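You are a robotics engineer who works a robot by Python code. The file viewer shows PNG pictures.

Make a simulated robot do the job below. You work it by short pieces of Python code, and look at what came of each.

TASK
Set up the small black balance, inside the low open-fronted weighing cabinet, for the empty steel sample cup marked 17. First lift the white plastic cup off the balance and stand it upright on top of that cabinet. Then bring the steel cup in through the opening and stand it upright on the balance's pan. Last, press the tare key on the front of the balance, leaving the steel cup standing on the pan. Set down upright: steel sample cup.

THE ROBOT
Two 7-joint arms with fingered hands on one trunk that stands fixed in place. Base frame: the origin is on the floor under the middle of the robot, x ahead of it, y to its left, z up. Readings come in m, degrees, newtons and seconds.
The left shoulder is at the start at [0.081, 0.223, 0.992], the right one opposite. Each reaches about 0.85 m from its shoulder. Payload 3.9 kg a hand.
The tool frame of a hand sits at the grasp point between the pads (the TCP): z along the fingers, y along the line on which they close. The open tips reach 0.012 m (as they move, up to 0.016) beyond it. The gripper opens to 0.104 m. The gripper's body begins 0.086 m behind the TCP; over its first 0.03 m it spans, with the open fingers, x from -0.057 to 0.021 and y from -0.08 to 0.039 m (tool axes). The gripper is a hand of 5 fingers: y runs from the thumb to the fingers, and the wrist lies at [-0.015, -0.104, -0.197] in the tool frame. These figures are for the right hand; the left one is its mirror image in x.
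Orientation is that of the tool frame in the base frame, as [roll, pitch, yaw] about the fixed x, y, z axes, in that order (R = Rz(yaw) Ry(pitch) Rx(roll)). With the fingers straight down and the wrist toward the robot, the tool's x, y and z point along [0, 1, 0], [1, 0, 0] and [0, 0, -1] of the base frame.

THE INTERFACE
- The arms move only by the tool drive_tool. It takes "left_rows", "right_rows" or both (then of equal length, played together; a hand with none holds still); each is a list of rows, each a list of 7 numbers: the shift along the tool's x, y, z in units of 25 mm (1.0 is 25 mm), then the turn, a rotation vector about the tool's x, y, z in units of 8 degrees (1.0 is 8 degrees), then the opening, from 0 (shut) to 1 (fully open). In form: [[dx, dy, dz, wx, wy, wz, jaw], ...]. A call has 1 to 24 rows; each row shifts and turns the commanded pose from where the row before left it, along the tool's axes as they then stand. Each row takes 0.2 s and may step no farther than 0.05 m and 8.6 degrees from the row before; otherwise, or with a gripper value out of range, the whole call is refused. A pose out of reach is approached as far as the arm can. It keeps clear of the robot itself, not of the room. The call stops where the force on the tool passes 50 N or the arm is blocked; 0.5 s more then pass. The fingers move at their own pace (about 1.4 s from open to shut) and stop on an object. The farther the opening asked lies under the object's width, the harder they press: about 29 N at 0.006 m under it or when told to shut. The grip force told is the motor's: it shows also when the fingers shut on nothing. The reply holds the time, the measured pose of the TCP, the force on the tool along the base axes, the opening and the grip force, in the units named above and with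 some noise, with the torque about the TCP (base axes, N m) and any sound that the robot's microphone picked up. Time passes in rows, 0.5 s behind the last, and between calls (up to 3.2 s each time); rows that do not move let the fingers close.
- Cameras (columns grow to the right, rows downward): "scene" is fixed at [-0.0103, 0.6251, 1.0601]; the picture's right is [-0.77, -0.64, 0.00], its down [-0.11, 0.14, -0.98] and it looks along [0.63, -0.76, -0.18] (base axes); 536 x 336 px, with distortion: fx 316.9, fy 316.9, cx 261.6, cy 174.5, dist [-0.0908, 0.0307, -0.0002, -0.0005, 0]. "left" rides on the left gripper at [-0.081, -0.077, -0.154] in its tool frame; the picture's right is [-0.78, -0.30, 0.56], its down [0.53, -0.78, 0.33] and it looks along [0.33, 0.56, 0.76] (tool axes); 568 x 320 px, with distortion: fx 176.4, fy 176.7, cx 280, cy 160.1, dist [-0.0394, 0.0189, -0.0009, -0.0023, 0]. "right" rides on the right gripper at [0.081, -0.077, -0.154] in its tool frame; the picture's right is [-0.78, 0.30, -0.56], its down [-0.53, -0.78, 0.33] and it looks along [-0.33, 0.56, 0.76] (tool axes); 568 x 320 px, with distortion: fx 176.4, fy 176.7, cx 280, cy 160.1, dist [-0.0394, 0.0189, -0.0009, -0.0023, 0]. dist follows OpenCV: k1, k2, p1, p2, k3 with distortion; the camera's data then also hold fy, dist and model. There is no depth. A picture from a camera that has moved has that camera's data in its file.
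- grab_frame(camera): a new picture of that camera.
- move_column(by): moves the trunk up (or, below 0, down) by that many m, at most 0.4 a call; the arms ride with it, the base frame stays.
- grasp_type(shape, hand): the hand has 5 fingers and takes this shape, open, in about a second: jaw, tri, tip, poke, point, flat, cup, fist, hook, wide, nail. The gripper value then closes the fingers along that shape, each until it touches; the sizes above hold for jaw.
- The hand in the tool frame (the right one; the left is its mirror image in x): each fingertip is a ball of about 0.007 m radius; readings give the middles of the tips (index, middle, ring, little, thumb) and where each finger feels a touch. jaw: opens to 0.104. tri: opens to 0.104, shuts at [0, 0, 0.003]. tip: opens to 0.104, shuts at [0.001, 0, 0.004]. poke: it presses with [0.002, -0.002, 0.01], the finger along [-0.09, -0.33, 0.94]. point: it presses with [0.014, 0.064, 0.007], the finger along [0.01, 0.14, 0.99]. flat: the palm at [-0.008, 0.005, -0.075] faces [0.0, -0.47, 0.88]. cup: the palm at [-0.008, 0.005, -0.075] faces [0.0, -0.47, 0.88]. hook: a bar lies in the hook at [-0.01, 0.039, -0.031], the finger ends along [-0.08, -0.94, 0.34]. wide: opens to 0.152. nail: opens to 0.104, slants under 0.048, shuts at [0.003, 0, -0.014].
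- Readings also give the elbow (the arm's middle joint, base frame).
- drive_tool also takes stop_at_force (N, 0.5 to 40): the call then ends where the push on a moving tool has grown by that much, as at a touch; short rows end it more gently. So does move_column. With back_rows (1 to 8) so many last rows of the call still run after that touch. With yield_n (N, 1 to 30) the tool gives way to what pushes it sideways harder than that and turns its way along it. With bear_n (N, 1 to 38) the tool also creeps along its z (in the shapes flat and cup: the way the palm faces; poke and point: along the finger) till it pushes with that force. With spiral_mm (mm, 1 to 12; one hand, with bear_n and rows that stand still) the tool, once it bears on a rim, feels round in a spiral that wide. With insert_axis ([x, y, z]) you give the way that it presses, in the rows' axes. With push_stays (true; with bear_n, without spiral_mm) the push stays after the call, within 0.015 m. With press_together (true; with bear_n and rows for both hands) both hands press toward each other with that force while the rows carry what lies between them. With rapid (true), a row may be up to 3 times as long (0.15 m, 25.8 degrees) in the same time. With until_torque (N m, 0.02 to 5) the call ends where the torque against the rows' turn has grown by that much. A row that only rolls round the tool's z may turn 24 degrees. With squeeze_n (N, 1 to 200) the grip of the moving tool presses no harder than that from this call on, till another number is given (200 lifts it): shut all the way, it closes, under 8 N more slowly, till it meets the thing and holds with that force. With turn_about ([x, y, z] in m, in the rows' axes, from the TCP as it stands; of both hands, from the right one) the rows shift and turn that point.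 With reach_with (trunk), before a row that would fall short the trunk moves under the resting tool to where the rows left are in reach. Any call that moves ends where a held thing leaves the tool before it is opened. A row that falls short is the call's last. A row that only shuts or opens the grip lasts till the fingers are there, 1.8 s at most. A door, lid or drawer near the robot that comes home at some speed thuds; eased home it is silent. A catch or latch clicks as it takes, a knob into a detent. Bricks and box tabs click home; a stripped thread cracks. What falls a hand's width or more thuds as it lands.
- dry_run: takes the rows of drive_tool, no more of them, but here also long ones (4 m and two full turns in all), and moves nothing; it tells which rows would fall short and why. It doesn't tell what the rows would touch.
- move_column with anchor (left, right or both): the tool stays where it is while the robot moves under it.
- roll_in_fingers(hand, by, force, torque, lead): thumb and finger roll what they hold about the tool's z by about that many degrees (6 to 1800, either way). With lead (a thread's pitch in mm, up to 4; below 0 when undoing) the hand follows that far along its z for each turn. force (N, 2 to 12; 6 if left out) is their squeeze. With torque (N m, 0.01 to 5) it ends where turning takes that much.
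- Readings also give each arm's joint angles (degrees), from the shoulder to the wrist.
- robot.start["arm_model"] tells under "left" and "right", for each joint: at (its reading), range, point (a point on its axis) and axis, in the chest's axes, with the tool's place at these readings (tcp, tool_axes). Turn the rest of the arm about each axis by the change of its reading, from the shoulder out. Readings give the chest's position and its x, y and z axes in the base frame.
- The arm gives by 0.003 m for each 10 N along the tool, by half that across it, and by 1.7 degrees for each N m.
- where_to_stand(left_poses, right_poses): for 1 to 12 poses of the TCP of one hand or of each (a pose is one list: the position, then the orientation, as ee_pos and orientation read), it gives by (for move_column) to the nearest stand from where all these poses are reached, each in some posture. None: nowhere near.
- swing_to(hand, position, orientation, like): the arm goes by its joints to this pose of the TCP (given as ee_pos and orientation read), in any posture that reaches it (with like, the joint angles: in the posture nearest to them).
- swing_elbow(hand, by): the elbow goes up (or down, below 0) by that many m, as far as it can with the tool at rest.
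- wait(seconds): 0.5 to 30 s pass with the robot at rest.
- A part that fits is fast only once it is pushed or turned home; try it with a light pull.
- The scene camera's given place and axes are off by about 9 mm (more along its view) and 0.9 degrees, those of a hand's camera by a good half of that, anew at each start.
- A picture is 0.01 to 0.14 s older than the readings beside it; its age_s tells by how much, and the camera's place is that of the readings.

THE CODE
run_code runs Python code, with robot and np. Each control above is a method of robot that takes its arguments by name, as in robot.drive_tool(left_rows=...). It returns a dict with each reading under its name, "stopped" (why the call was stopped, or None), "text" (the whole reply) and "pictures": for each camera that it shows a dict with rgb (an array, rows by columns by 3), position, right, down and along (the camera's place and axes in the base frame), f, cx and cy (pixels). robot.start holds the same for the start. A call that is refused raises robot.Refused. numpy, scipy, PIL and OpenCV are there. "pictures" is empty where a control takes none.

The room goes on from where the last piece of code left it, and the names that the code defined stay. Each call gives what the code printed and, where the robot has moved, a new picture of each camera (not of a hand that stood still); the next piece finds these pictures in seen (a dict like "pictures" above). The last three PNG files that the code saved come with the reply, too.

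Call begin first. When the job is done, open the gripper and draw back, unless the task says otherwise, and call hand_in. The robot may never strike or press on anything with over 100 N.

Request:
begin()

```text
The code runs in /workdir/runs/start0.
time_s: 0.0
left_ee_pos: [0.4494, 0.2406, 1.21]
left_orientation: [-179.9, 0.2, 90.1]
left_contact_force: [-0.3, 0.0, 0.4]
left_ft_torque: [0.01, -0.01, -0.02]
left_width: 0.1036
left_gripper_force: 0.1
left_shape: jaw
left_fingertips: [[-0.006, 0.0577, 0.0035], [0.01, 0.0598, 0.0041], [0.028, 0.0599, 0.0], [0.0432, 0.0571, -0.0194], [-0.0007, -0.0594, 0.0019]]
left_joint angles: [150.5, 42.6, -71.2, 84.7, -85.2, 115.3, -135.6]
left_elbow: [0.2532, 0.4293, 1.1806]
right_ee_pos: [0.5335, -0.1711, 1.1193]
right_orientation: [-179.9, -0.1, 89.9]
right_contact_force: [-0.4, 0.1, -1.0]
right_ft_torque: [0.01, 0.02, 0.0]
right_width: 0.1038
right_gripper_force: 0.1
right_shape: jaw
right_fingertips: [[0.0066, 0.0584, 0.0026], [-0.0114, 0.0592, 0.0044], [-0.0277, 0.0591, 0.0001], [-0.0429, 0.0569, -0.0193], [-0.0005, -0.059, 0.0022]]
right_joint angles: [125.8, 32.6, -56.3, 89.2, -104.9, 114.2, -130.5]
right_elbow: [0.3374, -0.3856, 1.1048]
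trunk travel left (down, up): [-0.125, 0.266]
chest position: [0.0441, 0.0003, 1.0016]
chest axes: [[0.968, -0.0003, -0.2511], [0.0002, 1.0, -0.0003], [0.2511, 0.0003, 0.968]]
at 0 s; pictures: scene, right, left
```

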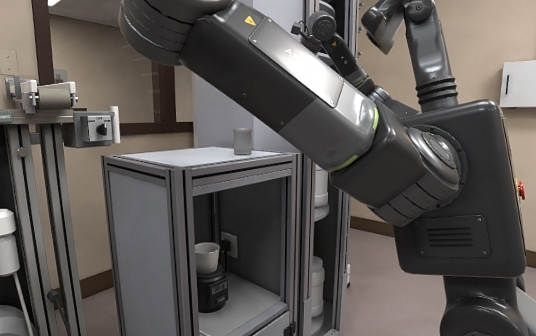

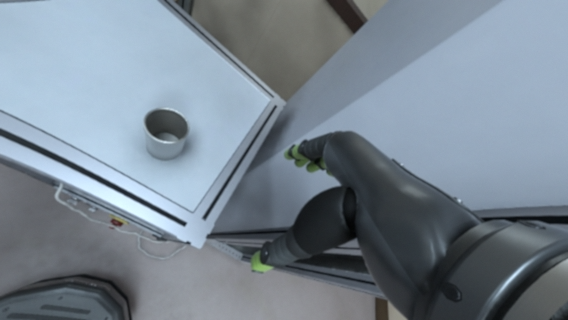

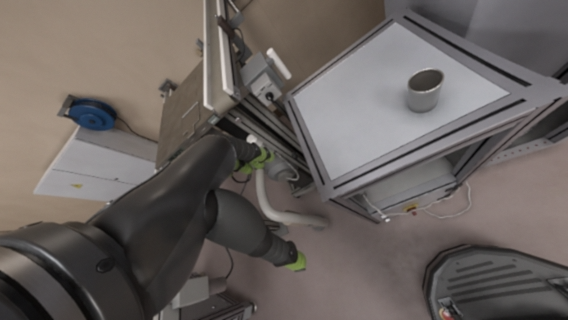

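```python
import numpy as np, cv2, json
from PIL import Image
s=robot.start
print(s.keys())
for k,v in s['pictures'].items():
    print(k,{kk:(vv if kk!='rgb' else vv.shape) for kk,vv in v.items()})
print(json.dumps(s['arm_model'],default=lambda o:np.array(o).tolist()))
def save(p,name,scale=3,crop=None):
    im=Image.fromarray(p['rgb'].astype(np.uint8))
    if crop: im=im.crop(crop)
    im=im.resize((int(im.width*scale),int(im.height*scale)),Image.LANCZOS); im.save(name)
for k,v in s['pictures'].items(): save(v,k+'.png')
```

```text
dict_keys(['stopped', 'text', 'time_s', 'left_ee_pos', 'left_orientation', 'left_contact_force', 'left_ft_torque', 'left_width', 'left_gripper_force', 'left_shape', 'left_fingertips', 'left_joint angles', 'left_elbow', 'right_ee_pos', 'right_orientation', 'right_contact_force', 'right_ft_torque', 'right_width', 'right_gripper_force', 'right_shape', 'right_fingertips', 'right_joint angles', 'right_elbow', 'trunk travel left (down, up)', 'chest position', 'chest axes', 'pictures', 'arm_model'])
scene {'position': array([-0.0103,  0.6251,  1.0601]), 'right': array([-0.771 , -0.6368,  0.    ]), 'down': array([-0.1147,  0.1389, -0.9836]), 'along': array([ 0.6264, -0.7584, -0.1802]), 'f': 316.9, 'cx': 261.6, 'cy': 174.5, 'fy': 316.9, 'dist': array([-0.0908,  0.0307, -0.0002, -0.0005,  0.    ]), 'model': 'radial', 'age_s': 0.114, 'rgb': (336, 536, 3)}
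right {'position': array([ 0.4587, -0.0898,  1.2757]), 'right': array([ 0.2949, -0.7756,  0.5581]), 'down': array([-0.7769, -0.5346, -0.3325]), 'along': array([ 0.5562, -0.3356, -0.7602]), 'f': 176.4, 'cx': 280.0, 'cy': 160.1, 'fy': 176.7, 'dist': array([-0.0394,  0.0189, -0.0009, -0.0023,  0.    ]), 'model': 'radial', 'age_s': 0.097, 'rgb': (320, 568, 3)}
left {'position': array([0.3728, 0.1581, 1.3656]), 'right': array([-0.2981, -0.7765, -0.5552]), 'down': array([-0.7766,  0.5355, -0.332 ]), 'along': array([ 0.555 ,  0.3322, -0.7627]), 'f': 176.4, 'cx': 280.0, 'cy': 160.1, 'fy': 176.7, 'dist': array([-0.0394,  0.0189, -0.0009, -0.0023,  0.    ]), 'model': 'radial', 'age_s': 0.112, 'rgb': (320, 568, 3)}
{"left": {"at": [150.45, 42.64, -71.2, 84.72, -85.16, 115.28, -135.64], "range": [[-66.0, 170.0], [-23.0, 147.0], [-147.0, 147.0], [2.0, 144.0], [-164.0, 164.0], [-115.0, 115.0], [-172.0, 172.0]], "point": [[0.0375, 0.1532, 0.0002], [0.0375, 0.2227, 0.0003], [0.073, 0.2893, 0.0633], [0.1565, 0.4306, 0.2246], [0.1702, 0.3843, 0.3108], [0.184, 0.2544, 0.4697], [0.2271, 0.2544, 0.4355]], "axis": [[0.0001, -1.0, -0.0003], [-0.8711, -0.0002, 0.4911], [-0.3612, -0.6772, -0.6411], [0.9319, -0.2369, -0.2748], [-0.0673, 0.6314, -0.7725], [0.4339, 0.7158, 0.5472], [-0.7837, 0.0001, 0.6212]], "slides": [false, false, false, false, false, false, false], "tcp": [0.3348, 0.2394, 0.3051], "tool_axes": [[-0.0006, 1.0, -0.0009], [0.9677, 0.0008, 0.252], [0.252, -0.0007, -0.9677]]}, "right": {"at": [125.77, 32.55, -56.32, 89.18, -104.87, 114.17, -130.51], "range": [[-66.0, 170.0], [-23.0, 147.0], [-147.0, 147.0], [2.0, 144.0], [-164.0, 164.0], [-115.0, 115.0], [-172.0, 172.0]], "point": [[0.0376, -0.1539, 0.0001], [0.0376, -0.2234, 0.0001], [0.1047, -0.2763, 0.0487], [0.262, -0.3857, 0.1762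], [0.2802, -0.3295, 0.2555], [0.2899, -0.1869, 0.4034], [0.333, -0.1869, 0.3692]], "axis": [[0.0001, -1.0, -0.0003], [0.5865, 0.0003, -0.81], [0.6828, -0.5382, 0.4942], [-0.7297, -0.4677, 0.4989], [0.0471, 0.6934, 0.719], [-0.472, 0.6499, -0.5957], [0.7838, 0.0001, -0.621]], "slides": [false, false, false, false, false, false, false], "tcp": [0.4407, -0.1719, 0.2389], "tool_axes": [[0.0001, 1.0, 0.0004], [0.9676, -0.0002, 0.2523], [0.2523, 0.0003, -0.9676]]}}
at 0 s; pictures: scene.png, right.png, left.png
```

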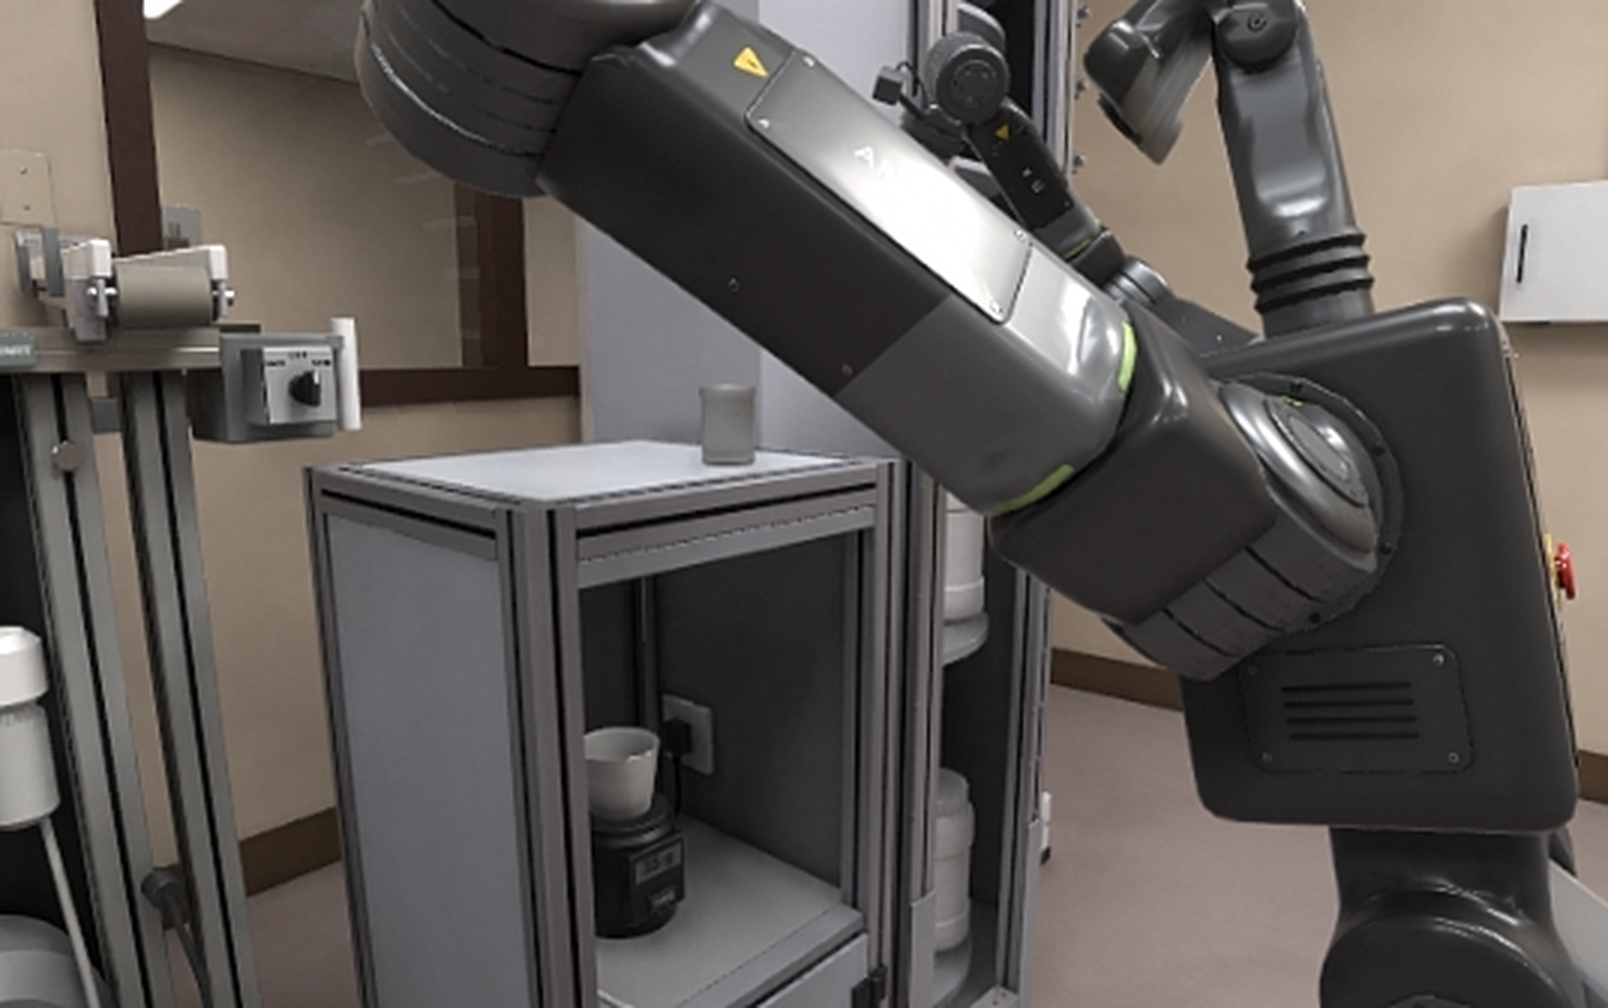

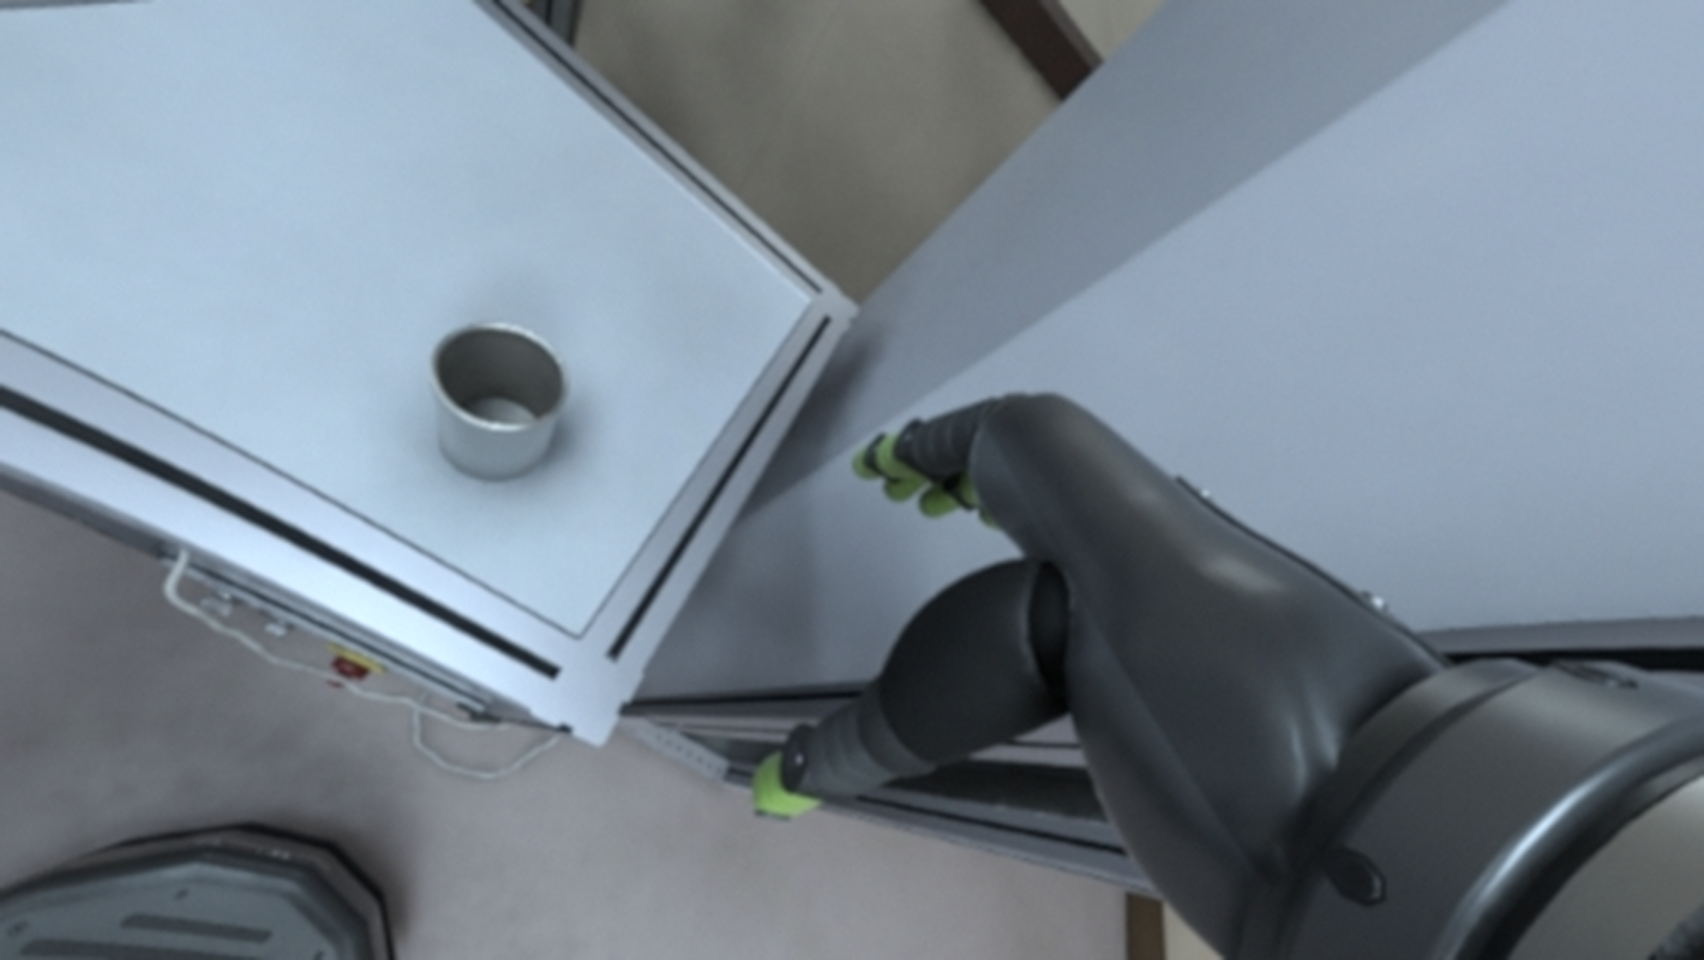

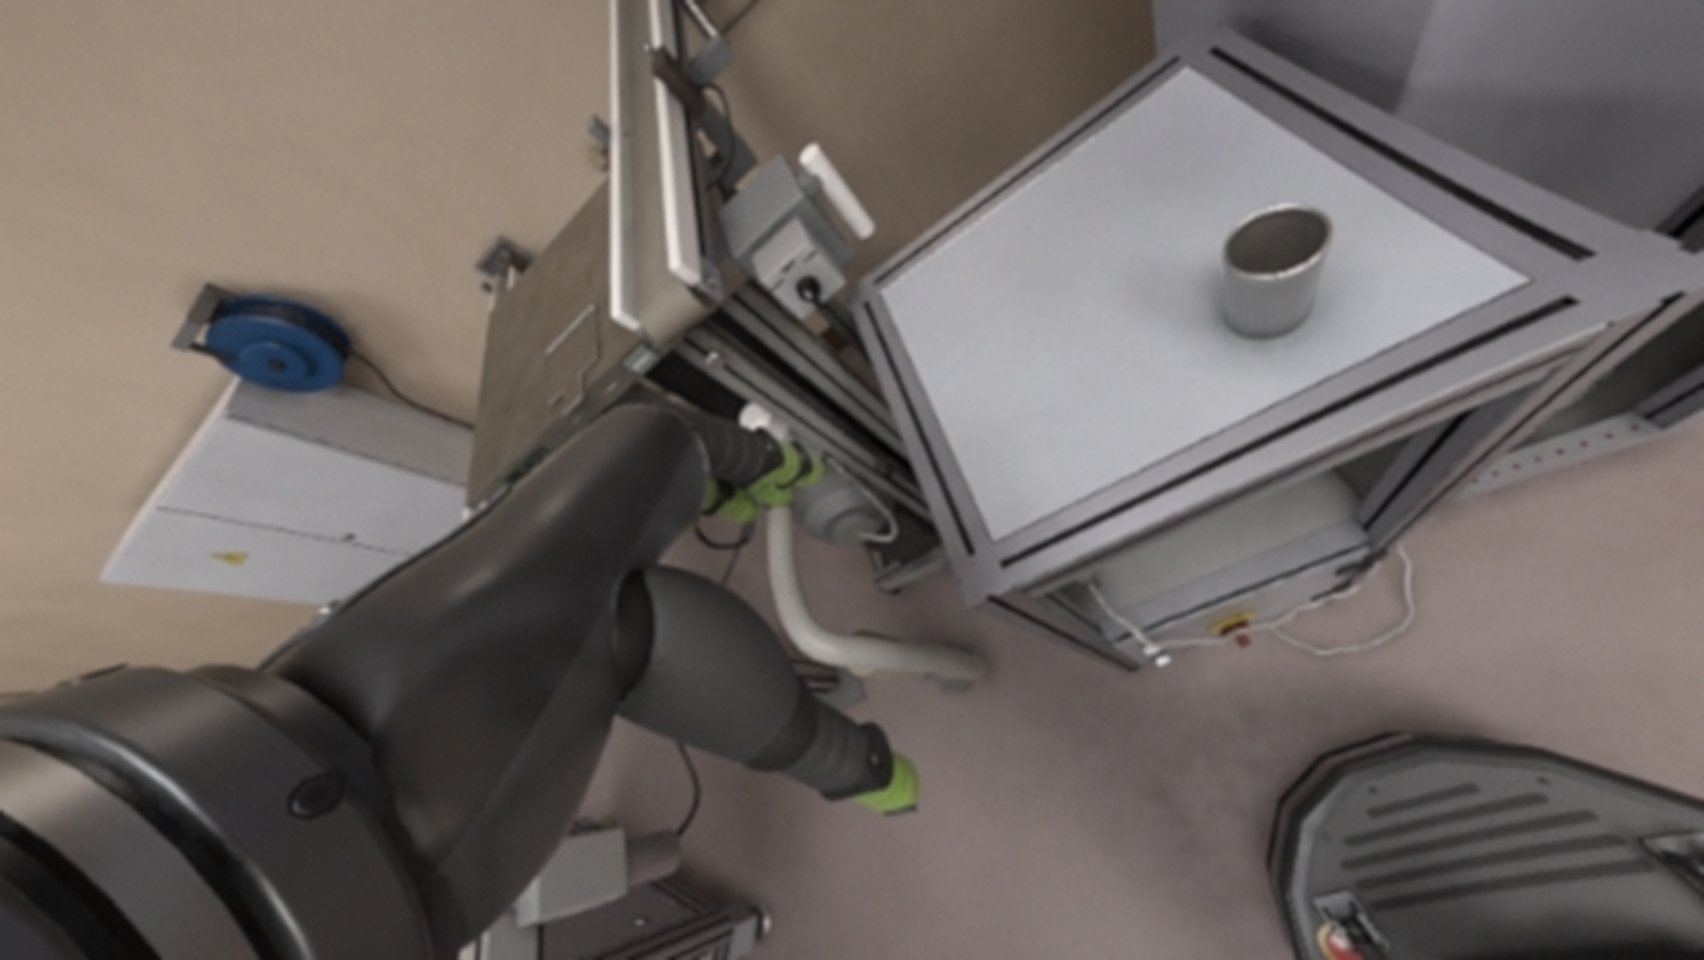

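```python
from scipy.spatial.transform import Rotation as Rot
def K(p): return np.array([[p['f'],0,p['cx']],[0,p.get('fy',p['f']),p['cy']],[0,0,1.]])
def Rc(p): return np.array([p['right'],p['down'],p['along']]).T
def ray(p,u,v):
    x=cv2.undistortPoints(np.array([[[u,v]]],float),K(p),np.array(p['dist'],float))[0,0]
    d=Rc(p)@np.array([x[0],x[1],1]); return np.array(p['position']),d/np.linalg.norm(d)
def proj(p,X):
    X=np.atleast_2d(np.array(X,float)); Xc=(X-p['position'])@Rc(p)
    return cv2.projectPoints(Xc,np.zeros(3),np.zeros(3),K(p),np.array(p['dist'],float))[0][:,0]
def tri(obs):
    A=np.zeros((3,3));b=np.zeros(3);rs=[]
    for p,u,v in obs:
        o,d=ray(p,u,v);M=np.eye(3)-np.outer(d,d);A+=M;b+=M@o;rs.append((o,M))
    X=np.linalg.solve(A,b); return X,[round(float(np.linalg.norm(M@(X-o))),4) for o,M in rs]
def onpl(p,u,v,ax,val):
    o,d=ray(p,u,v); return o+d*(val-o[ax])/d[ax]
np.set_printoptions(precision=4,suppress=True,linewidth=160)
P0=s['pictures'];S,Rr,L=P0['scene'],P0['right'],P0['left']
def t3(*o,sc=3): return tri([(p,(u+.5)/sc-.5,(v+.5)/sc-.5) for p,u,v in o])
print('steel rim',t3((S,728,386),(Rr,499,376),(L,1278,240)))
print('panel FR',t3((Rr,579,636),(L,1530,280)))
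print('panel BR',t3((Rr,812,299),(L,1187,68)))
print('panel FL',t3((S,545,499),(L,995,540)))
print('panel BL',t3((S,348,467),(L,880,291)))
print('outer FR',t3((S,897,461),(Rr,600,745),(L,1700,262)))
print('outer FL',t3((S,530,508),(L,975,603)))
save(S,'a.png',8,(170,220,310,336))
```

```text
steel rim (array([ 0.5843, -0.0215,  1.0261]), [0.0066, 0.0037, 0.003])
panel FR (array([ 0.513 , -0.1206,  0.9417]), [0.0015, 0.0015])
panel BR (array([ 0.8499, -0.1424,  0.9436]), [0.0037, 0.0037])
panel FL (array([0.5347, 0.2283, 0.9583]), [0.0007, 0.0007])
panel BL (array([0.8665, 0.2096, 0.9528]), [0.0031, 0.0031])
outer FR (array([ 0.4771, -0.1484,  0.9559]), [0.01, 0.0135, 0.0038])
outer FL (array([0.4977, 0.2661, 0.9603]), [0.0017, 0.0017])
at 0 s; pictures: a.png
```

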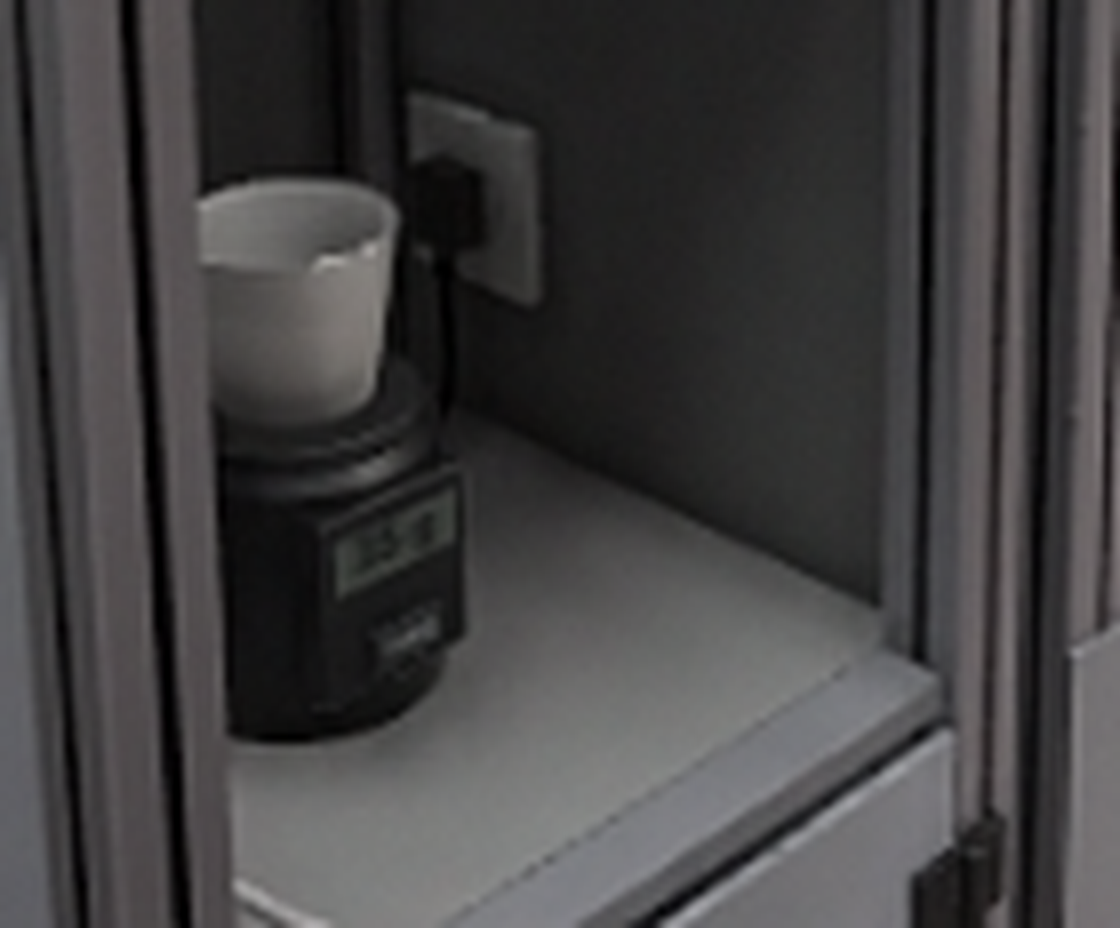

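```python
def u3(u,sc=3): return (u+.5)/sc-.5
def onplane(p,u,v,p0,n):
    o,d=ray(p,u,v); return o+d*((np.array(p0)-o)@n)/(d@n)
nf=np.array([1,-0.058,0]);p0=[0.487,0.06,0]
for nm,u,v in [('open TL',580,588),('open TR',875,523),('floor R',866,915),('floor L edge',610,1000)]:
    print(nm,onplane(S,u3(u),u3(v),p0,nf))
for z in (0.48,0.5,0.52,0.54):
    print(z,'bal bottom front',onpl(S,170+330/8,220+742/8,2,z),'wall-floor',onpl(S,170+460/8,220+410/8,2,z),onpl(S,170+880/8,220+612/8,2,z))
print('left view floor',t3((S,866,915),(L,1368,540)))
for x in (0.6,0.65,0.7):
    print(x,'cup rim',onpl(S,170+285/8,220+222/8,0,x),'bottom',onpl(S,170+290/8,220+390/8,0,x),'key',onpl(S,170+410/8,220+635/8,0,x-0.06))
```

```text
open TL [0.4969 0.2312 0.9013]
open TR [ 0.478  -0.096   0.9027]
floor R [ 0.478  -0.0945  0.4971]
floor L edge [0.4964 0.2228 0.574 ]
0.48 bal bottom front [0.6474 0.0675 0.48  ] wall-floor [ 0.7995 -0.1507  0.48  ] [ 0.5411 -0.1376  0.48  ]
0.5 bal bottom front [0.6247 0.0867 0.5   ] wall-floor [ 0.7716 -0.124   0.5   ] [ 0.5221 -0.1113  0.5   ]
0.52 bal bottom front [0.602 0.106 0.52 ] wall-floor [ 0.7437 -0.0972  0.52  ] [ 0.503 -0.085  0.52 ]
0.54 bal bottom front [0.5793 0.1252 0.54  ] wall-floor [ 0.7158 -0.0705  0.54  ] [ 0.484  -0.0587  0.54  ]
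left view floor (array([ 0.4762, -0.0953,  0.4976]), [0.002, 0.002])
0.6 cup rim [0.6    0.1176 0.7211] bottom [0.6    0.1185 0.6611] key [0.54   0.123  0.5958]
0.65 cup rim [0.65   0.076  0.6933] bottom [0.65   0.077  0.6285] key [0.59   0.0774 0.5537]
0.7 cup rim [0.7    0.0344 0.6656] bottom [0.7    0.0355 0.5958] key [0.64   0.0318 0.5115]
at 0 s; pictures: none, as the robot has not moved
```

```python
def vline(obs):
    A=[];b=[]
    for p,u,v in obs:
        o,d=ray(p,u3(u),u3(v)); n=np.array([-d[1],d[0]]);n/=np.linalg.norm(n);A.append(n);b.append(n@o[:2])
    return np.linalg.lstsq(np.array(A),np.array(b),rcond=None)[0]
print('shade edge',vline([(S,760,380),(Rr,1100,270),(L,1420,40)]))
print('back edge',vline([(S,583,300),(Rr,1050,110),(L,1155,30)]))
print('front post',vline([(S,915,50),(Rr,1600,625),(L,1680,220)]))
print('switch knob',t3((S,305,388),(L,808,288)))
print('white tube top',t3((S,343,320),(L,812,152)))
print('conveyor end',t3((S,95,245),(L,628,322)), t3((S,215,248),(L,686,275)))
AM=s['arm_model']
def chest(r): return np.array(r['chest position']),np.array(r['chest axes']).T
def fk(hand,q,ch):
    m=AM[hand];R=np.eye(3);t=np.zeros(3);pts=[]
    for i in range(7):
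        a=np.array(m['axis'][i]);a=a/np.linalg.norm(a);p=np.array(m['point'][i])
        pts.append(R@p+t)
        Ri=Rot.from_rotvec(a*np.radians(q[i]-m['at'][i])).as_matrix()
        t=t+R@(p-Ri@p);R=R@Ri
    c,C=ch
    tcp=R@np.array(m['tcp'])+t; T=R@np.array(m['tool_axes']).T
    return c+C@tcp,C@T,np.array([c+C@p for p in pts])
def ori2R(o): return Rot.from_euler('xyz',o,degrees=True).as_matrix()
def R2ori(R): return Rot.from_matrix(R).as_euler('xyz',degrees=True)
for h in('left','right'):
    p,R,pts=fk(h,s[h+'_joint angles'],chest(s));print(p,R2ori(R));print(pts)
def sideR(hand,yaw,pitch):
    # yaw: heading of tool z; pitch: down tilt about tool y
    z=np.array([np.cos(np.radians(yaw))*np.cos(np.radians(pitch)),np.sin(np.radians(yaw))*np.cos(np.radians(pitch)),-np.sin(np.radians(pitch))])
    y=np.array([np.sin(np.radians(yaw)),-np.cos(np.radians(yaw)),0])*(1 if hand=='right' else -1)
    return np.array([np.cross(y,z),y,z]).T
def pose(p,R): return [float(x) for x in list(p)+list(R2ori(R))]
for yaw in (15,30,45):
  for pit in (15,30):
    R=sideR('right',yaw,pit)
    print(yaw,pit,robot.where_to_stand(right_poses=[pose([0.68,0.05,0.66],R),pose([0.42,0.03,0.70],R),pose([0.42,0.03,1.06],R),pose([0.60,0.13,1.0],R),pose([0.585,-0.02,1.0],R)])['text'])
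```

```text
shade edge [ 0.7186 -0.2192]
back edge [ 1.0382 -0.2185]
front post [ 0.5353 -0.2436]
switch knob (array([0.8431, 0.2584, 1.0318]), [0.0014, 0.0014])
white tube top (array([0.9252, 0.1785, 1.0928]), [0.0007, 0.0007])
conveyor end (array([0.8409, 0.4084, 1.1422]), [0.0021, 0.0021]) (array([0.8254, 0.3274, 1.1434]), [0.0026, 0.0026])
[0.4448 0.2396 1.2132] [179.8896   0.0503  90.0859]
[[0.0805 0.1535 0.9923]
 [0.0805 0.223  0.9924]
 [0.1307 0.2895 1.0445]
 [0.252  0.4307 1.1798]
 [0.2868 0.3844 1.2599]
 [0.3399 0.2545 1.4103]
 [0.3731 0.2545 1.3664]]
[ 0.5306 -0.1722  1.1226] [179.8763  -0.0033  89.9074]
[[ 0.0805 -0.1536  0.9923]
 [ 0.0805 -0.2231  0.9923]
 [ 0.1576 -0.2761  1.0226]
 [ 0.3417 -0.3857  1.1066]
 [ 0.3792 -0.3295  1.1788]
 [ 0.4257 -0.1869  1.3196]
 [ 0.4589 -0.187   1.2757]]
15 15 by: None
15 30 by: None
30 15 by: None
30 30 by: 0.0
45 15 by: None
45 30 by: 0.0
at 0 s; pictures: scene
```

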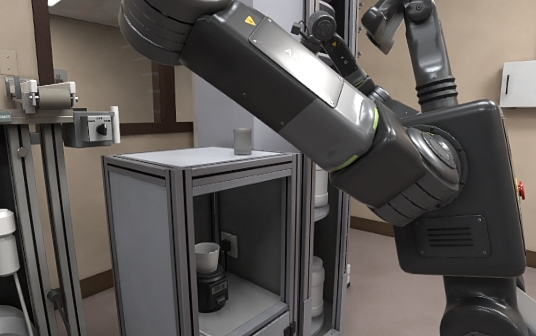

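```python
from scipy.optimize import least_squares
def ik(hand,p,R,ch,q0,w=0.0005):
    rg=np.array(AM[hand]['range'])
    def f(q):
        pp,RR,_=fk(hand,q,ch)
        return np.r_[(pp-p),0.2*Rot.from_matrix(R.T@RR).as_rotvec(),w*np.radians(q-q0)]
    r=least_squares(f,np.clip(q0,rg[:,0]+2.1,rg[:,1]-2.1),bounds=(rg[:,0]+2,rg[:,1]-2))
    return r.x,np.linalg.norm(r.fun[:6])
pts5={'bal':[0.68,0.05,0.66],'front':[0.42,0.03,0.70],'frontup':[0.42,0.03,1.06],'top':[0.60,0.13,1.0],'steel':[0.585,-0.02,1.0]}
for h,sg in (('right',1),('left',-1)):
  for yaw in (15,30,45):
    for pit in (15,25):
        R=sideR(h,sg*yaw,pit)
        print(h,yaw,pit,{k:robot.where_to_stand(**{h+'_poses':[pose(v,R)]})['text'][4:] for k,v in pts5.items()})
```

```text
right 15 15 {'bal': '-0.1', 'front': '0.1', 'frontup': 'None', 'top': '0.0', 'steel': '0.0'}
right 15 25 {'bal': '-0.1', 'front': '0.1', 'frontup': '0.1', 'top': '0.0', 'steel': '0.0'}
right 30 15 {'bal': '-0.1', 'front': '-0.1', 'frontup': '0.0', 'top': '0.0', 'steel': '0.0'}
right 30 25 {'bal': '-0.1', 'front': '0.0', 'frontup': '0.0', 'top': '0.0', 'steel': '0.0'}
right 45 15 {'bal': '-0.1', 'front': '-0.1', 'frontup': '0.0', 'top': '0.0', 'steel': '0.0'}
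right 45 25 {'bal': '-0.1', 'front': '0.0', 'frontup': '0.0', 'top': '0.0', 'steel': '0.0'}
left 15 15 {'bal': '-0.1', 'front': '-0.1', 'frontup': '0.0', 'top': '0.0', 'steel': '0.0'}
left 15 25 {'bal': '-0.1', 'front': '0.0', 'frontup': '0.0', 'top': '0.0', 'steel': '0.0'}
left 30 15 {'bal': '0.0', 'front': '0.2', 'frontup': '0.0', 'top': '0.0', 'steel': '0.0'}
left 30 25 {'bal': '0.0', 'front': '0.0', 'frontup': '0.0', 'top': '0.0', 'steel': '0.0'}
left 45 15 {'bal': '0.0', 'front': '0.2', 'frontup': '0.2', 'top': '0.0', 'steel': '0.0'}
left 45 25 {'bal': '0.0', 'front': '0.0', 'frontup': '0.0', 'top': '0.0', 'steel': '0.0'}
at 0 s; pictures: scene
```

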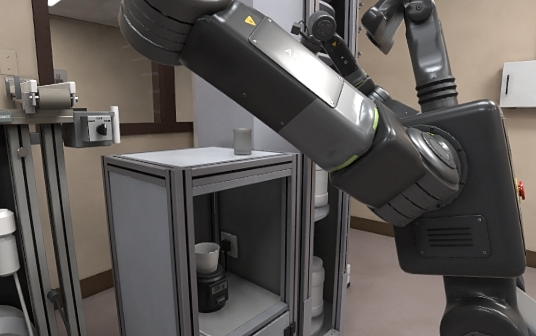

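```python
ch0=chest(s)
rng=np.random.default_rng(0)
def iks(h,p,R,ch,n=14):
    rg=np.array(AM[h]['range']);out=[]
    for i in range(n):
        q,e=ik(h,np.array(p),R,ch,rng.uniform(rg[:,0],rg[:,1])*0.7,w=0.0001)
        if e<0.002: out.append((np.round(q),fk(h,q,ch)[2][3]))
    return out
for h,sg in (('right',1),('left',-1)):
    R=sideR(h,sg*30,25)
    for k in ('bal','front','frontup','steel'):
        print(h,k)
        for q,e in sorted(iks(h,pts5[k],R,ch0),key=lambda a:a[1][2])[:7]: print('   ',q,e)
```

```text
right bal
    [ 39. -13. -36.  70. -55. -54. 139.] [ 0.2278 -0.1369  0.712 ]
    [ 35. -20. -25.  70. -62. -47. 134.] [ 0.2063 -0.1052  0.7131]
    [ 35. -21. -24.  70. -64. -46. 133.] [ 0.203  -0.0995  0.7141]
    [ 35. -21. -24.  70. -64. -46. 133.] [ 0.2029 -0.0993  0.7141]
    [ 35. -21. -24.  70. 116.  46. -47.] [ 0.203  -0.0993  0.7141]
    [ 45.  -7. -47.  70. -46. -61. 146.] [ 0.2555 -0.1687  0.7201]
    [ 57.   1. -69.  70. 150.  71. -20.] [ 0.3085 -0.2088  0.7566]
right front
    [ 14.   4. -65. 118. -64. -85. 137.] [ 0.0887 -0.2303  0.6643]
    [ 18.   6. -68. 118. 118.  90. -41.] [ 0.1107 -0.2399  0.6659]
    [ 21.   7. -70. 118. -60. -92. 140.] [ 0.1232 -0.2448  0.6676]
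    [ 22.   7. -71. 118. -60. -93. 141.] [ 0.1282 -0.2466  0.6684]
    [  2.  -3. -54. 118. 109.  71. -50.] [ 0.0206 -0.1895  0.6713]
    [-13. -16. -44. 118. 101.  51. -56.] [-0.0489 -0.1217  0.7082]
    [-16. -19. -41. 118. -80. -46. 123.] [-0.0616 -0.1032  0.7218]
right frontup
    [ 148.    6.  -88.  128. -107.  113.   17.] [ 0.3161 -0.2403  1.2202]
    [164.   6. -99. 128. -99.  96.  21.] [ 0.2477 -0.2354  1.2744]
    [165.   5. -99. 128. -99.  96.  21.] [ 0.2442 -0.2348  1.2765]
right steel
    [ 58. -21. -27. 117. 141. 101. -91.] [ 0.3021 -0.0982  0.7849]
    [  58.  -21.  -27.  117.  -39. -101.   89.] [ 0.3025 -0.0989  0.7849]
    [  58.  -20.  -27.  117.  -38. -101.   89.] [ 0.3031 -0.0999  0.785 ]
    [ 58. -21. -27. 117. 142. 101. -91.] [ 0.3029 -0.0995  0.7851]
    [  58.  -20.  -28.  117.  -38. -102.   90.] [ 0.3046 -0.1021  0.7853]
    [ 70.  -3. -40. 117. 160. 113. -70.] [ 0.3593 -0.1954  0.8214]
    [ 71.  -2. -41. 117. 161. 113. -69.] [ 0.3614 -0.1995  0.8242]
left bal
    [ 31.  -9. -21.  83. 133.  44. -58.] [0.1895 0.1656 0.6881]
    [ 30. -10. -20.  83. 132.  44. -59.] [0.1876 0.161  0.6883]
    [ 29. -14. -14.  83. 131.  40. -64.] [0.1794 0.138  0.6911]
    [ 28. -19.  -9.  83. 130.  36. -69.] [0.173  0.1158 0.6962]
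    [ 28. -20.  -8.  83. -51. -35. 109.] [0.1713 0.1088 0.6983]
    [ 28. -20.  -8.  83. -51. -35. 109.] [0.1713 0.1088 0.6983]
    [ 28. -21.  -7.  83. -51. -34. 108.] [0.1707 0.1057 0.6993]
left front
    [  8.  12. -57. 127. 119.  79. -45.] [0.0574 0.2754 0.6691]
    [  0.   6. -50. 127. 116.  70. -50.] [0.0143 0.244  0.6715]
    [ -4.   2. -46. 127. 114.  64. -53.] [-0.0103  0.2214  0.6769]
    [-17. -13. -35. 127. 111.  44. -64.] [-0.0711  0.1377  0.714 ]
    [-20. -17. -33. 127. 111.  39. -66.] [-0.0804  0.1167  0.7267]
    [-22. -21. -31. 127. -69. -35. 111.] [-0.0869  0.0978  0.7393]
    [-23. -21. -31. 127. -69. -34. 111.] [-0.0874  0.0961  0.7404]
left frontup
    [ 148.   18.  -87.  137. -107.  113.   15.] [0.3114 0.3051 1.2107]
    [ 148.   18.  -87.  137.   73. -113. -165.] [0.3114 0.3051 1.2107]
    [ 148.   18.  -87.  137.   73. -113. -165.] [0.3114 0.3051 1.2107]
    [ 155.   18.  -93.  137.   76. -106. -163.] [0.2821 0.3053 1.2379]
left steel
    [  61.  -21.  -33.  112.  -39. -103.   96.] [0.3103 0.0955 0.7957]
    [ 61. -21. -33. 112. 141. 103. -84.] [0.3108 0.0961 0.7958]
    [  61.  -20.  -34.  112.  -38. -104.   97.] [0.313  0.0991 0.7966]
    [  61.  -20.  -34.  112.  -38. -104.   97.] [0.313  0.0991 0.7966]
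    [  61.  -20.  -34.  112.  -38. -104.   97.] [0.3134 0.0996 0.7967]
    [  61.  -20.  -34.  112.  -38. -104.   97.] [0.3142 0.1006 0.797 ]
    [ 61. -20. -34. 112. 142. 104. -83.] [0.3141 0.1005 0.797 ]
at 0 s; pictures: none, as the robot has not moved
```

```python
last=s
def cur(h,r=None):
    r=r or last
    return np.array(r[h+'_ee_pos']),ori2R(r[h+'_orientation'])
def mkrows(p0,R0,wps,jaw,step=0.03,ang=6):
    rows=[]
    for p1,R1 in wps:
        p1=np.array(p1,float); R1=R0 if R1 is None else R1
        rv=Rot.from_matrix(R0.T@R1).as_rotvec()
        n=max(1,int(np.ceil(np.linalg.norm(p1-p0)/step-1e-6)),int(np.ceil(np.degrees(np.linalg.norm(rv))/ang-1e-6)))
        for k in range(n):
            Rk=R0@Rot.from_rotvec(rv*k/n).as_matrix()
            rows.append([float(x) for x in np.r_[Rk.T@(p1-p0)/n/0.025,np.degrees(rv)/n/8,jaw]])
        p0,R0=p1,R1
    return rows
def brief(r,h):
    print('t',r['time_s'],'stop',r['stopped'],'pos',r[h+'_ee_pos'],'ori',r[h+'_orientation'],'F',r[h+'_contact_force'],'w',r[h+'_width'],'gf',r[h+'_gripper_force'],'\n   q',r[h+'_joint angles'],'elbow',r[h+'_elbow'])
    for ln in r['text'].split('\n'):
        if not ln.startswith(('left_','right_','time_s','chest','trunk')) or 'touch' in ln: print('   >',ln)
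def dry(h,wps,jaw=1,**k):
    rows=mkrows(*cur(h),wps,jaw,**k); print(len(rows),robot.dry_run(**{h+'_rows':rows[:24]})['text'])
def go(h,wps,jaw,step=0.03,ang=6,**kw):
    global last
    rows=mkrows(*cur(h),wps,jaw,step,ang)
    for i in range(0,len(rows),24):
        last=robot.drive_tool(**{h+'_rows':rows[i:i+24]},**kw)
        if last['stopped']: break
    brief(last,h); return last
dry('right',[([0.47,-0.15,1.12],None),([0.36,-0.17,1.08],None),([0.28,-0.36,1.0],None)])
for tgt in ([0.47,-0.15,1.12],[0.36,-0.17,1.08],[0.28,-0.36,1.0]):
    q,e=ik('right',np.array(tgt),cur('right')[1],ch0,np.array(s['right_joint angles']));print(q.round(),e,fk('right',q,ch0)[2][[3,5]])
```

```text
15 every row is in reach
right fingertips at the last pose, as now bent (base frame): [[0.338, -0.355, 0.999], [0.339, -0.372, 0.998], [0.339, -0.389, 1.002], [0.337, -0.404, 1.021], [0.221, -0.361, 1.0]]
[ 133.   36.  -63.  100.  -93.  113. -118.] 7.746843860187708e-07 [[ 0.3169 -0.4014  1.1338]
 [ 0.3659 -0.1651  1.3174]]
[ 139.   47.  -62.  123.  -76.  113. -102.] 1.5623459408795548e-06 [[ 0.2688 -0.4517  1.1336]
 [ 0.2559 -0.1851  1.2774]]
[ 134.   99.  -58.  136.  -70.  106. -139.] 2.755853758840048e-06 [[ 0.047  -0.5495  0.9855]
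 [ 0.1759 -0.3751  1.1974]]
at 0 s; pictures: scene
```

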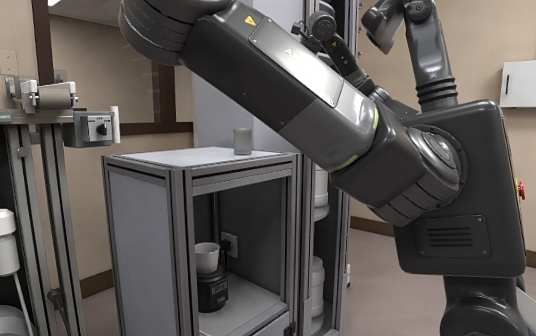

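```python
r1=go('right',[([0.47,-0.15,1.12],None)],1)
r2=go('right',[([0.35,-0.16,1.08],None)],1)
save(r2['pictures']['right'],'a.png')
```

```text
t 2.0 stop None pos [0.4675, -0.1509, 1.1249] ori [-179.9, -0.1, 89.9] F [0.6, 0.2, 0.4] w 0.1036 gf 0.1 
   q [135.4, 36.1, -63.7, 99.3, -91.5, 113.1, -118.2] elbow [0.3154, -0.4031, 1.1392]
   > right joints allow a turn about the tool's z of: [80.0, -50.0]
t 3.4 stop None pos [0.3496, -0.1605, 1.0767] ori [-180.0, -0.1, 89.8] F [0.5, -0.4, 0.2] w 0.1036 gf 0.0 
   q [149.9, 48.7, -73.3, 124.5, -71.8, 105.5, -100.8] elbow [0.2406, -0.4549, 1.1617]
   > right joints allow a turn about the tool's z of: [50.0, -70.0]
Traceback (most recent call last):
  File "code8", line 4, in <module>
    save(r2['pictures']['right'],'a.png')
         ~~~~~~~~~~~~~~^^^^^^^^^
KeyError: 'right'
at 3 s; pictures: scene, right
```

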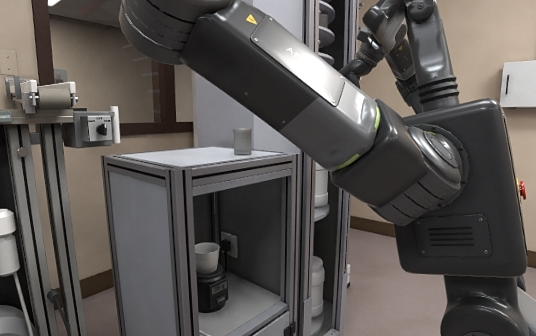

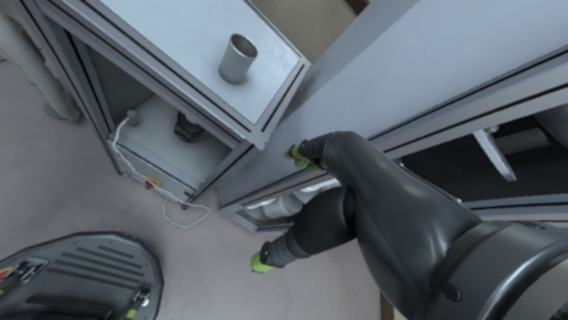

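```python
R1=seen['right']; save(R1,'a.png')
r2=go('right',[([0.27,-0.33,1.02],None)],1)
last=robot.move_column(by=0.2); brief(last,'left'); brief(last,'right'); print(last['chest position'],last['chest axes'],last['trunk travel left (down, up)'])
```

```text
t 5.9 stop None pos [0.2704, -0.3292, 1.0212] ori [-179.9, -0.1, 89.9] F [0.3, 0.1, -0.8] w 0.1036 gf 0.0 
   q [148.3, 89.5, -64.1, 136.5, -64.9, 111.9, -128.1] elbow [0.091, -0.5494, 1.0109]
   > right joints allow a turn about the tool's z of: [10.0, -40.0]
t 9.0 stop None pos [0.4471, 0.2398, 1.4111] ori [-179.9, 0.3, 90.1] F [-0.1, 0.2, -0.1] w 0.1036 gf 0.1 
   q [128.4, 38.3, -67.2, 77.0, -94.9, 112.2, -141.9] elbow [0.2246, 0.411, 1.3789]
t 9.0 stop None pos [0.2714, -0.3312, 1.22] ori [179.6, -0.1, 90.0] F [1.0, 0.6, 0.0] w 0.1036 gf 0.0 
   q [89.6, 85.3, -32.3, 133.7, -78.8, 105.7, -131.6] elbow [0.0537, -0.5486, 1.2232]
[-0.0237, -0.0017, 1.2081] [[0.9998, 0.0, -0.0185], [0.0, 1.0, 0.0007], [0.0185, -0.0007, 0.9998]] [-0.325, 0.066]
at 9 s; pictures: scene, right, left, a.png
```

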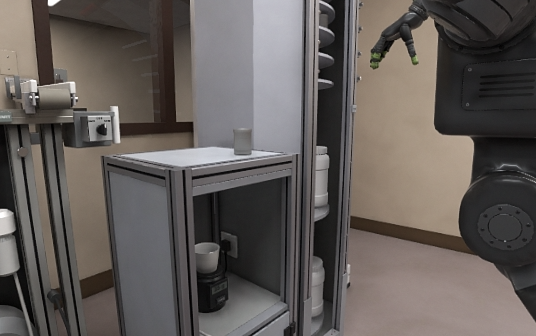

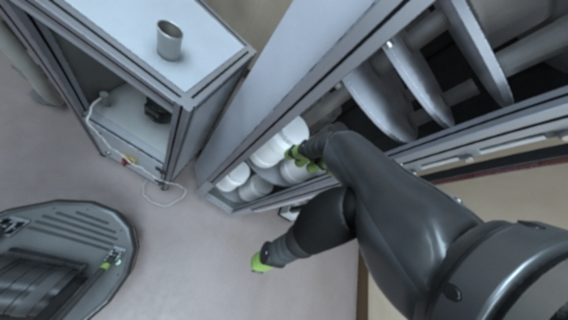

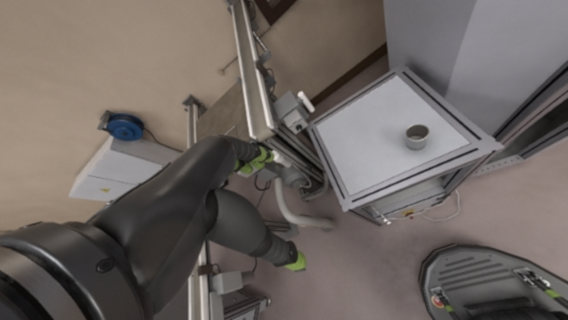

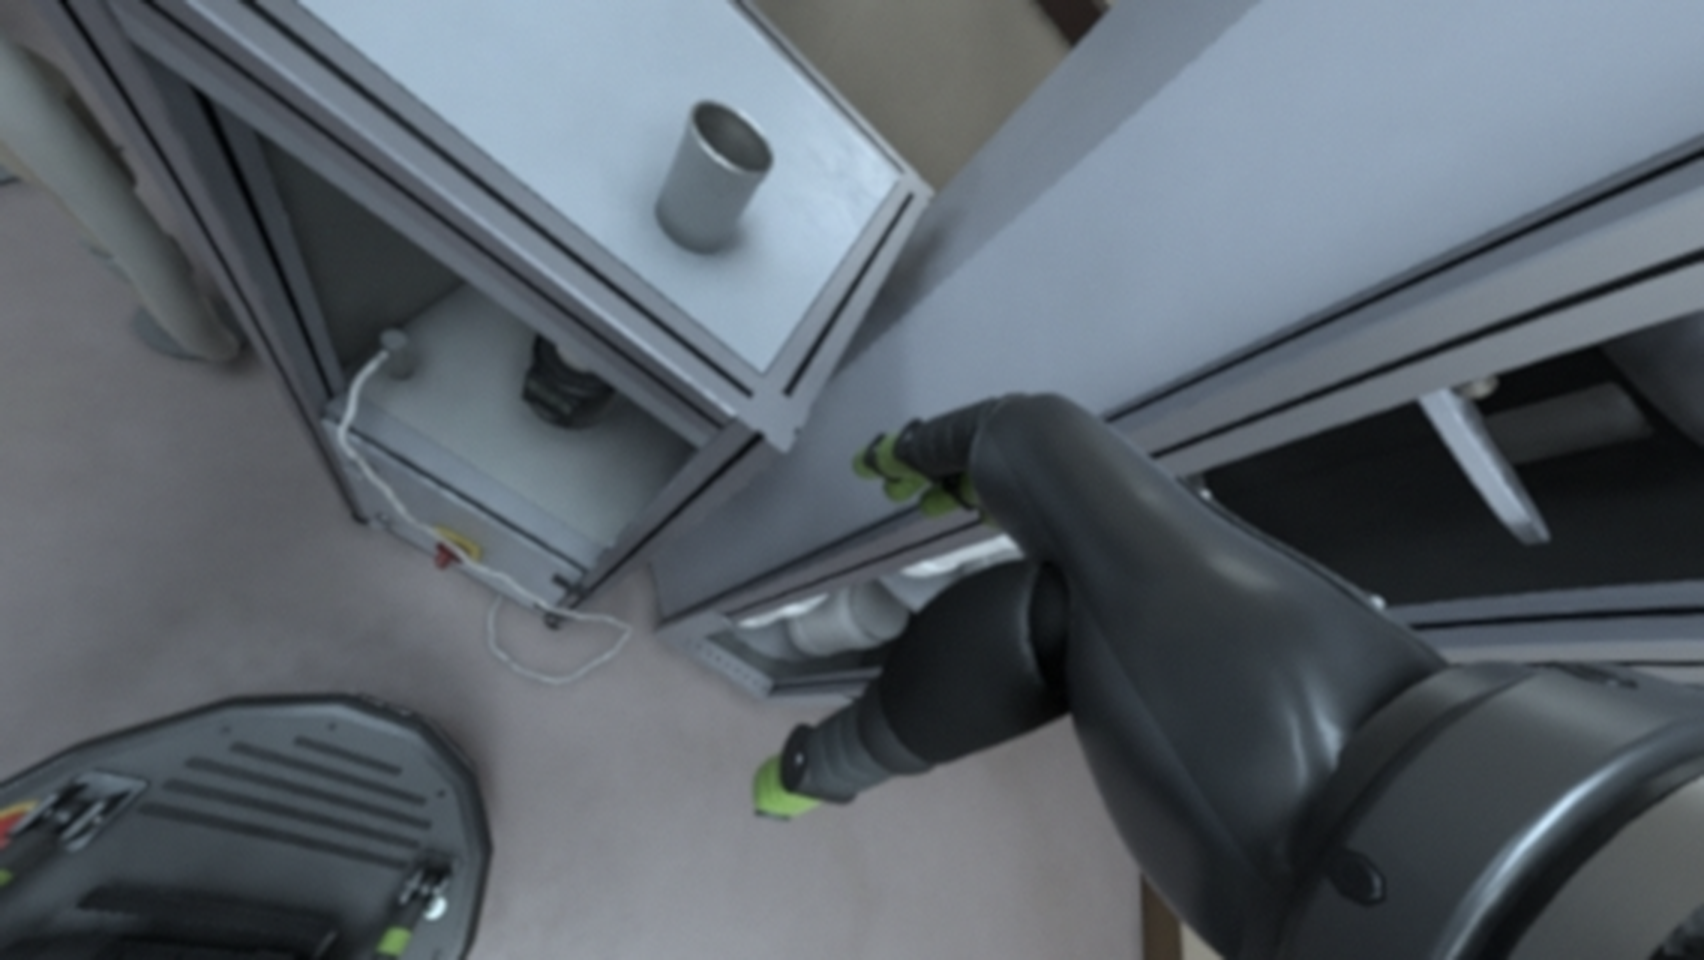

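```python
R2=seen['right'];S2=seen['scene'];L2=seen['left']
print('probe top',tri([(R1,u3(393),u3(340)),(R2,103.5,95)]))
print('cord bend',tri([(R1,u3(343),u3(435)),(R2,86,120),(L,u3(1162),u3(658))]))
ch=chest(last);q0=np.array(last['left_joint angles'])
RG=sideR('left',-30,25)
for tgt in ([0.40,0.15,1.08],[0.42,0.2,1.12]):
  print(tgt)
  for q,e in sorted(iks('left',tgt,RG,ch,30),key=lambda a:a[1][2]):
    path=np.array([fk('left',q0+(q-q0)*t,ch)[0] for t in np.linspace(0,1,21)])
    print(q,e,'min',path.min(0),'max',path.max(0))
```

```text
probe top (array([0.5906, 0.2173, 0.5184]), [0.0018, 0.0018])
cord bend (array([0.4565, 0.1756, 0.5323]), [0.0078, 0.0046, 0.0123])
[0.4, 0.15, 1.08]
[0.42, 0.2, 1.12]
at 9 s; pictures: none, as the robot has not moved
```

```python
def ikmap(h,R,ch,xs,y,zs,seeds):
    for z in zs:
        line=''
        for x in xs:
            best=None
            for sd in seeds:
                q,e=ik(h,np.array([x,y,z]),R,ch,np.array(sd,float),w=0.0001)
                if e<0.002:
                    m=np.min(np.minimum(q-np.array(AM[h]['range'])[:,0],np.array(AM[h]['range'])[:,1]-q))
                    if best is None or abs(q[5])<abs(best[5]): best=q
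            line+=' %-34s'%(str(best.round().astype(int).tolist()).replace(' ','') if best is not None else '-')
        print(z,line)
seeds=[[20,-15,-25,110,130,70,-60],[20,5,-50,110,130,90,-45],[50,-18,-30,110,140,100,-80]]
for yaw,pit in ((-30,25),(-15,25),(-15,35)):
    print(yaw,pit)
    ikmap('left',sideR('left',yaw,pit),ch,[0.40,0.5,0.6],0.13,[1.1,1.03,0.95,0.85,0.72],seeds)
```

```text
-30 25
1.1  -                                  [22,-2,-19,133,156,88,-89]         [32,-7,-12,112,158,76,-91]        
1.03  -                                  [12,4,-22,129,154,76,-80]          [25,2,-18,109,158,68,-79]         
0.95  [-13,12,-29,137,139,64,-65]        [4,8,-23,121,149,62,-69]           [18,5,-21,102,153,57,-70]         
0.85  [-18,12,-27,121,128,48,-47]        [-2,8,-24,107,138,46,-54]          [14,4,-21,88,142,42,-56]          
0.72  [-12,16,-36,94,107,44,-12]         [1,9,-29,80,112,36,-19]            [18,5,-29,59,112,31,-14]          
-15 25
1.1  -                                  [19,-17,-22,127,129,85,-88]        [33,-12,-17,107,137,81,-79]       
1.03  [-4,-7,-35,140,121,82,-75]         [11,-8,-25,124,131,79,-74]         [25,-9,-19,104,136,73,-70]        
0.95  [-12,0,-34,131,119,72,-58]         [6,0,-29,116,129,73,-58]           [19,-6,-20,97,132,64,-60]         
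0.85  [-15,5,-33,116,113,63,-38]         [-1,-1,-26,102,120,58,-43]         [16,-4,-22,83,124,54,-42]         
0.72  [-10,8,-38,89,105,61,-10]          [4,3,-33,75,109,54,-13]            [22,-1,-34,52,112,50,-7]          
-15 35
1.1  [16,-19,-33,142,118,104,-102]      [27,-18,-21,124,130,97,-96]        [39,-13,-16,104,138,91,-87]       
1.03  [2,-12,-34,140,122,93,-88]         [14,-20,-19,123,128,83,-91]        [31,-11,-17,102,138,83,-80]       
0.95  [-7,-4,-33,133,124,82,-72]         [7,-9,-23,117,131,77,-75]          [23,-8,-19,97,136,74,-71]         
0.85  [-13,1,-31,119,121,69,-55]         [2,-4,-24,104,128,67,-58]          [18,-6,-20,84,132,62,-57]         
0.72  [-12,4,-32,94,113,60,-29]          [3,-1,-27,80,118,55,-33]           [21,-4,-25,57,120,50,-29]
at 9 s; pictures: none, as the robot has not moved
```

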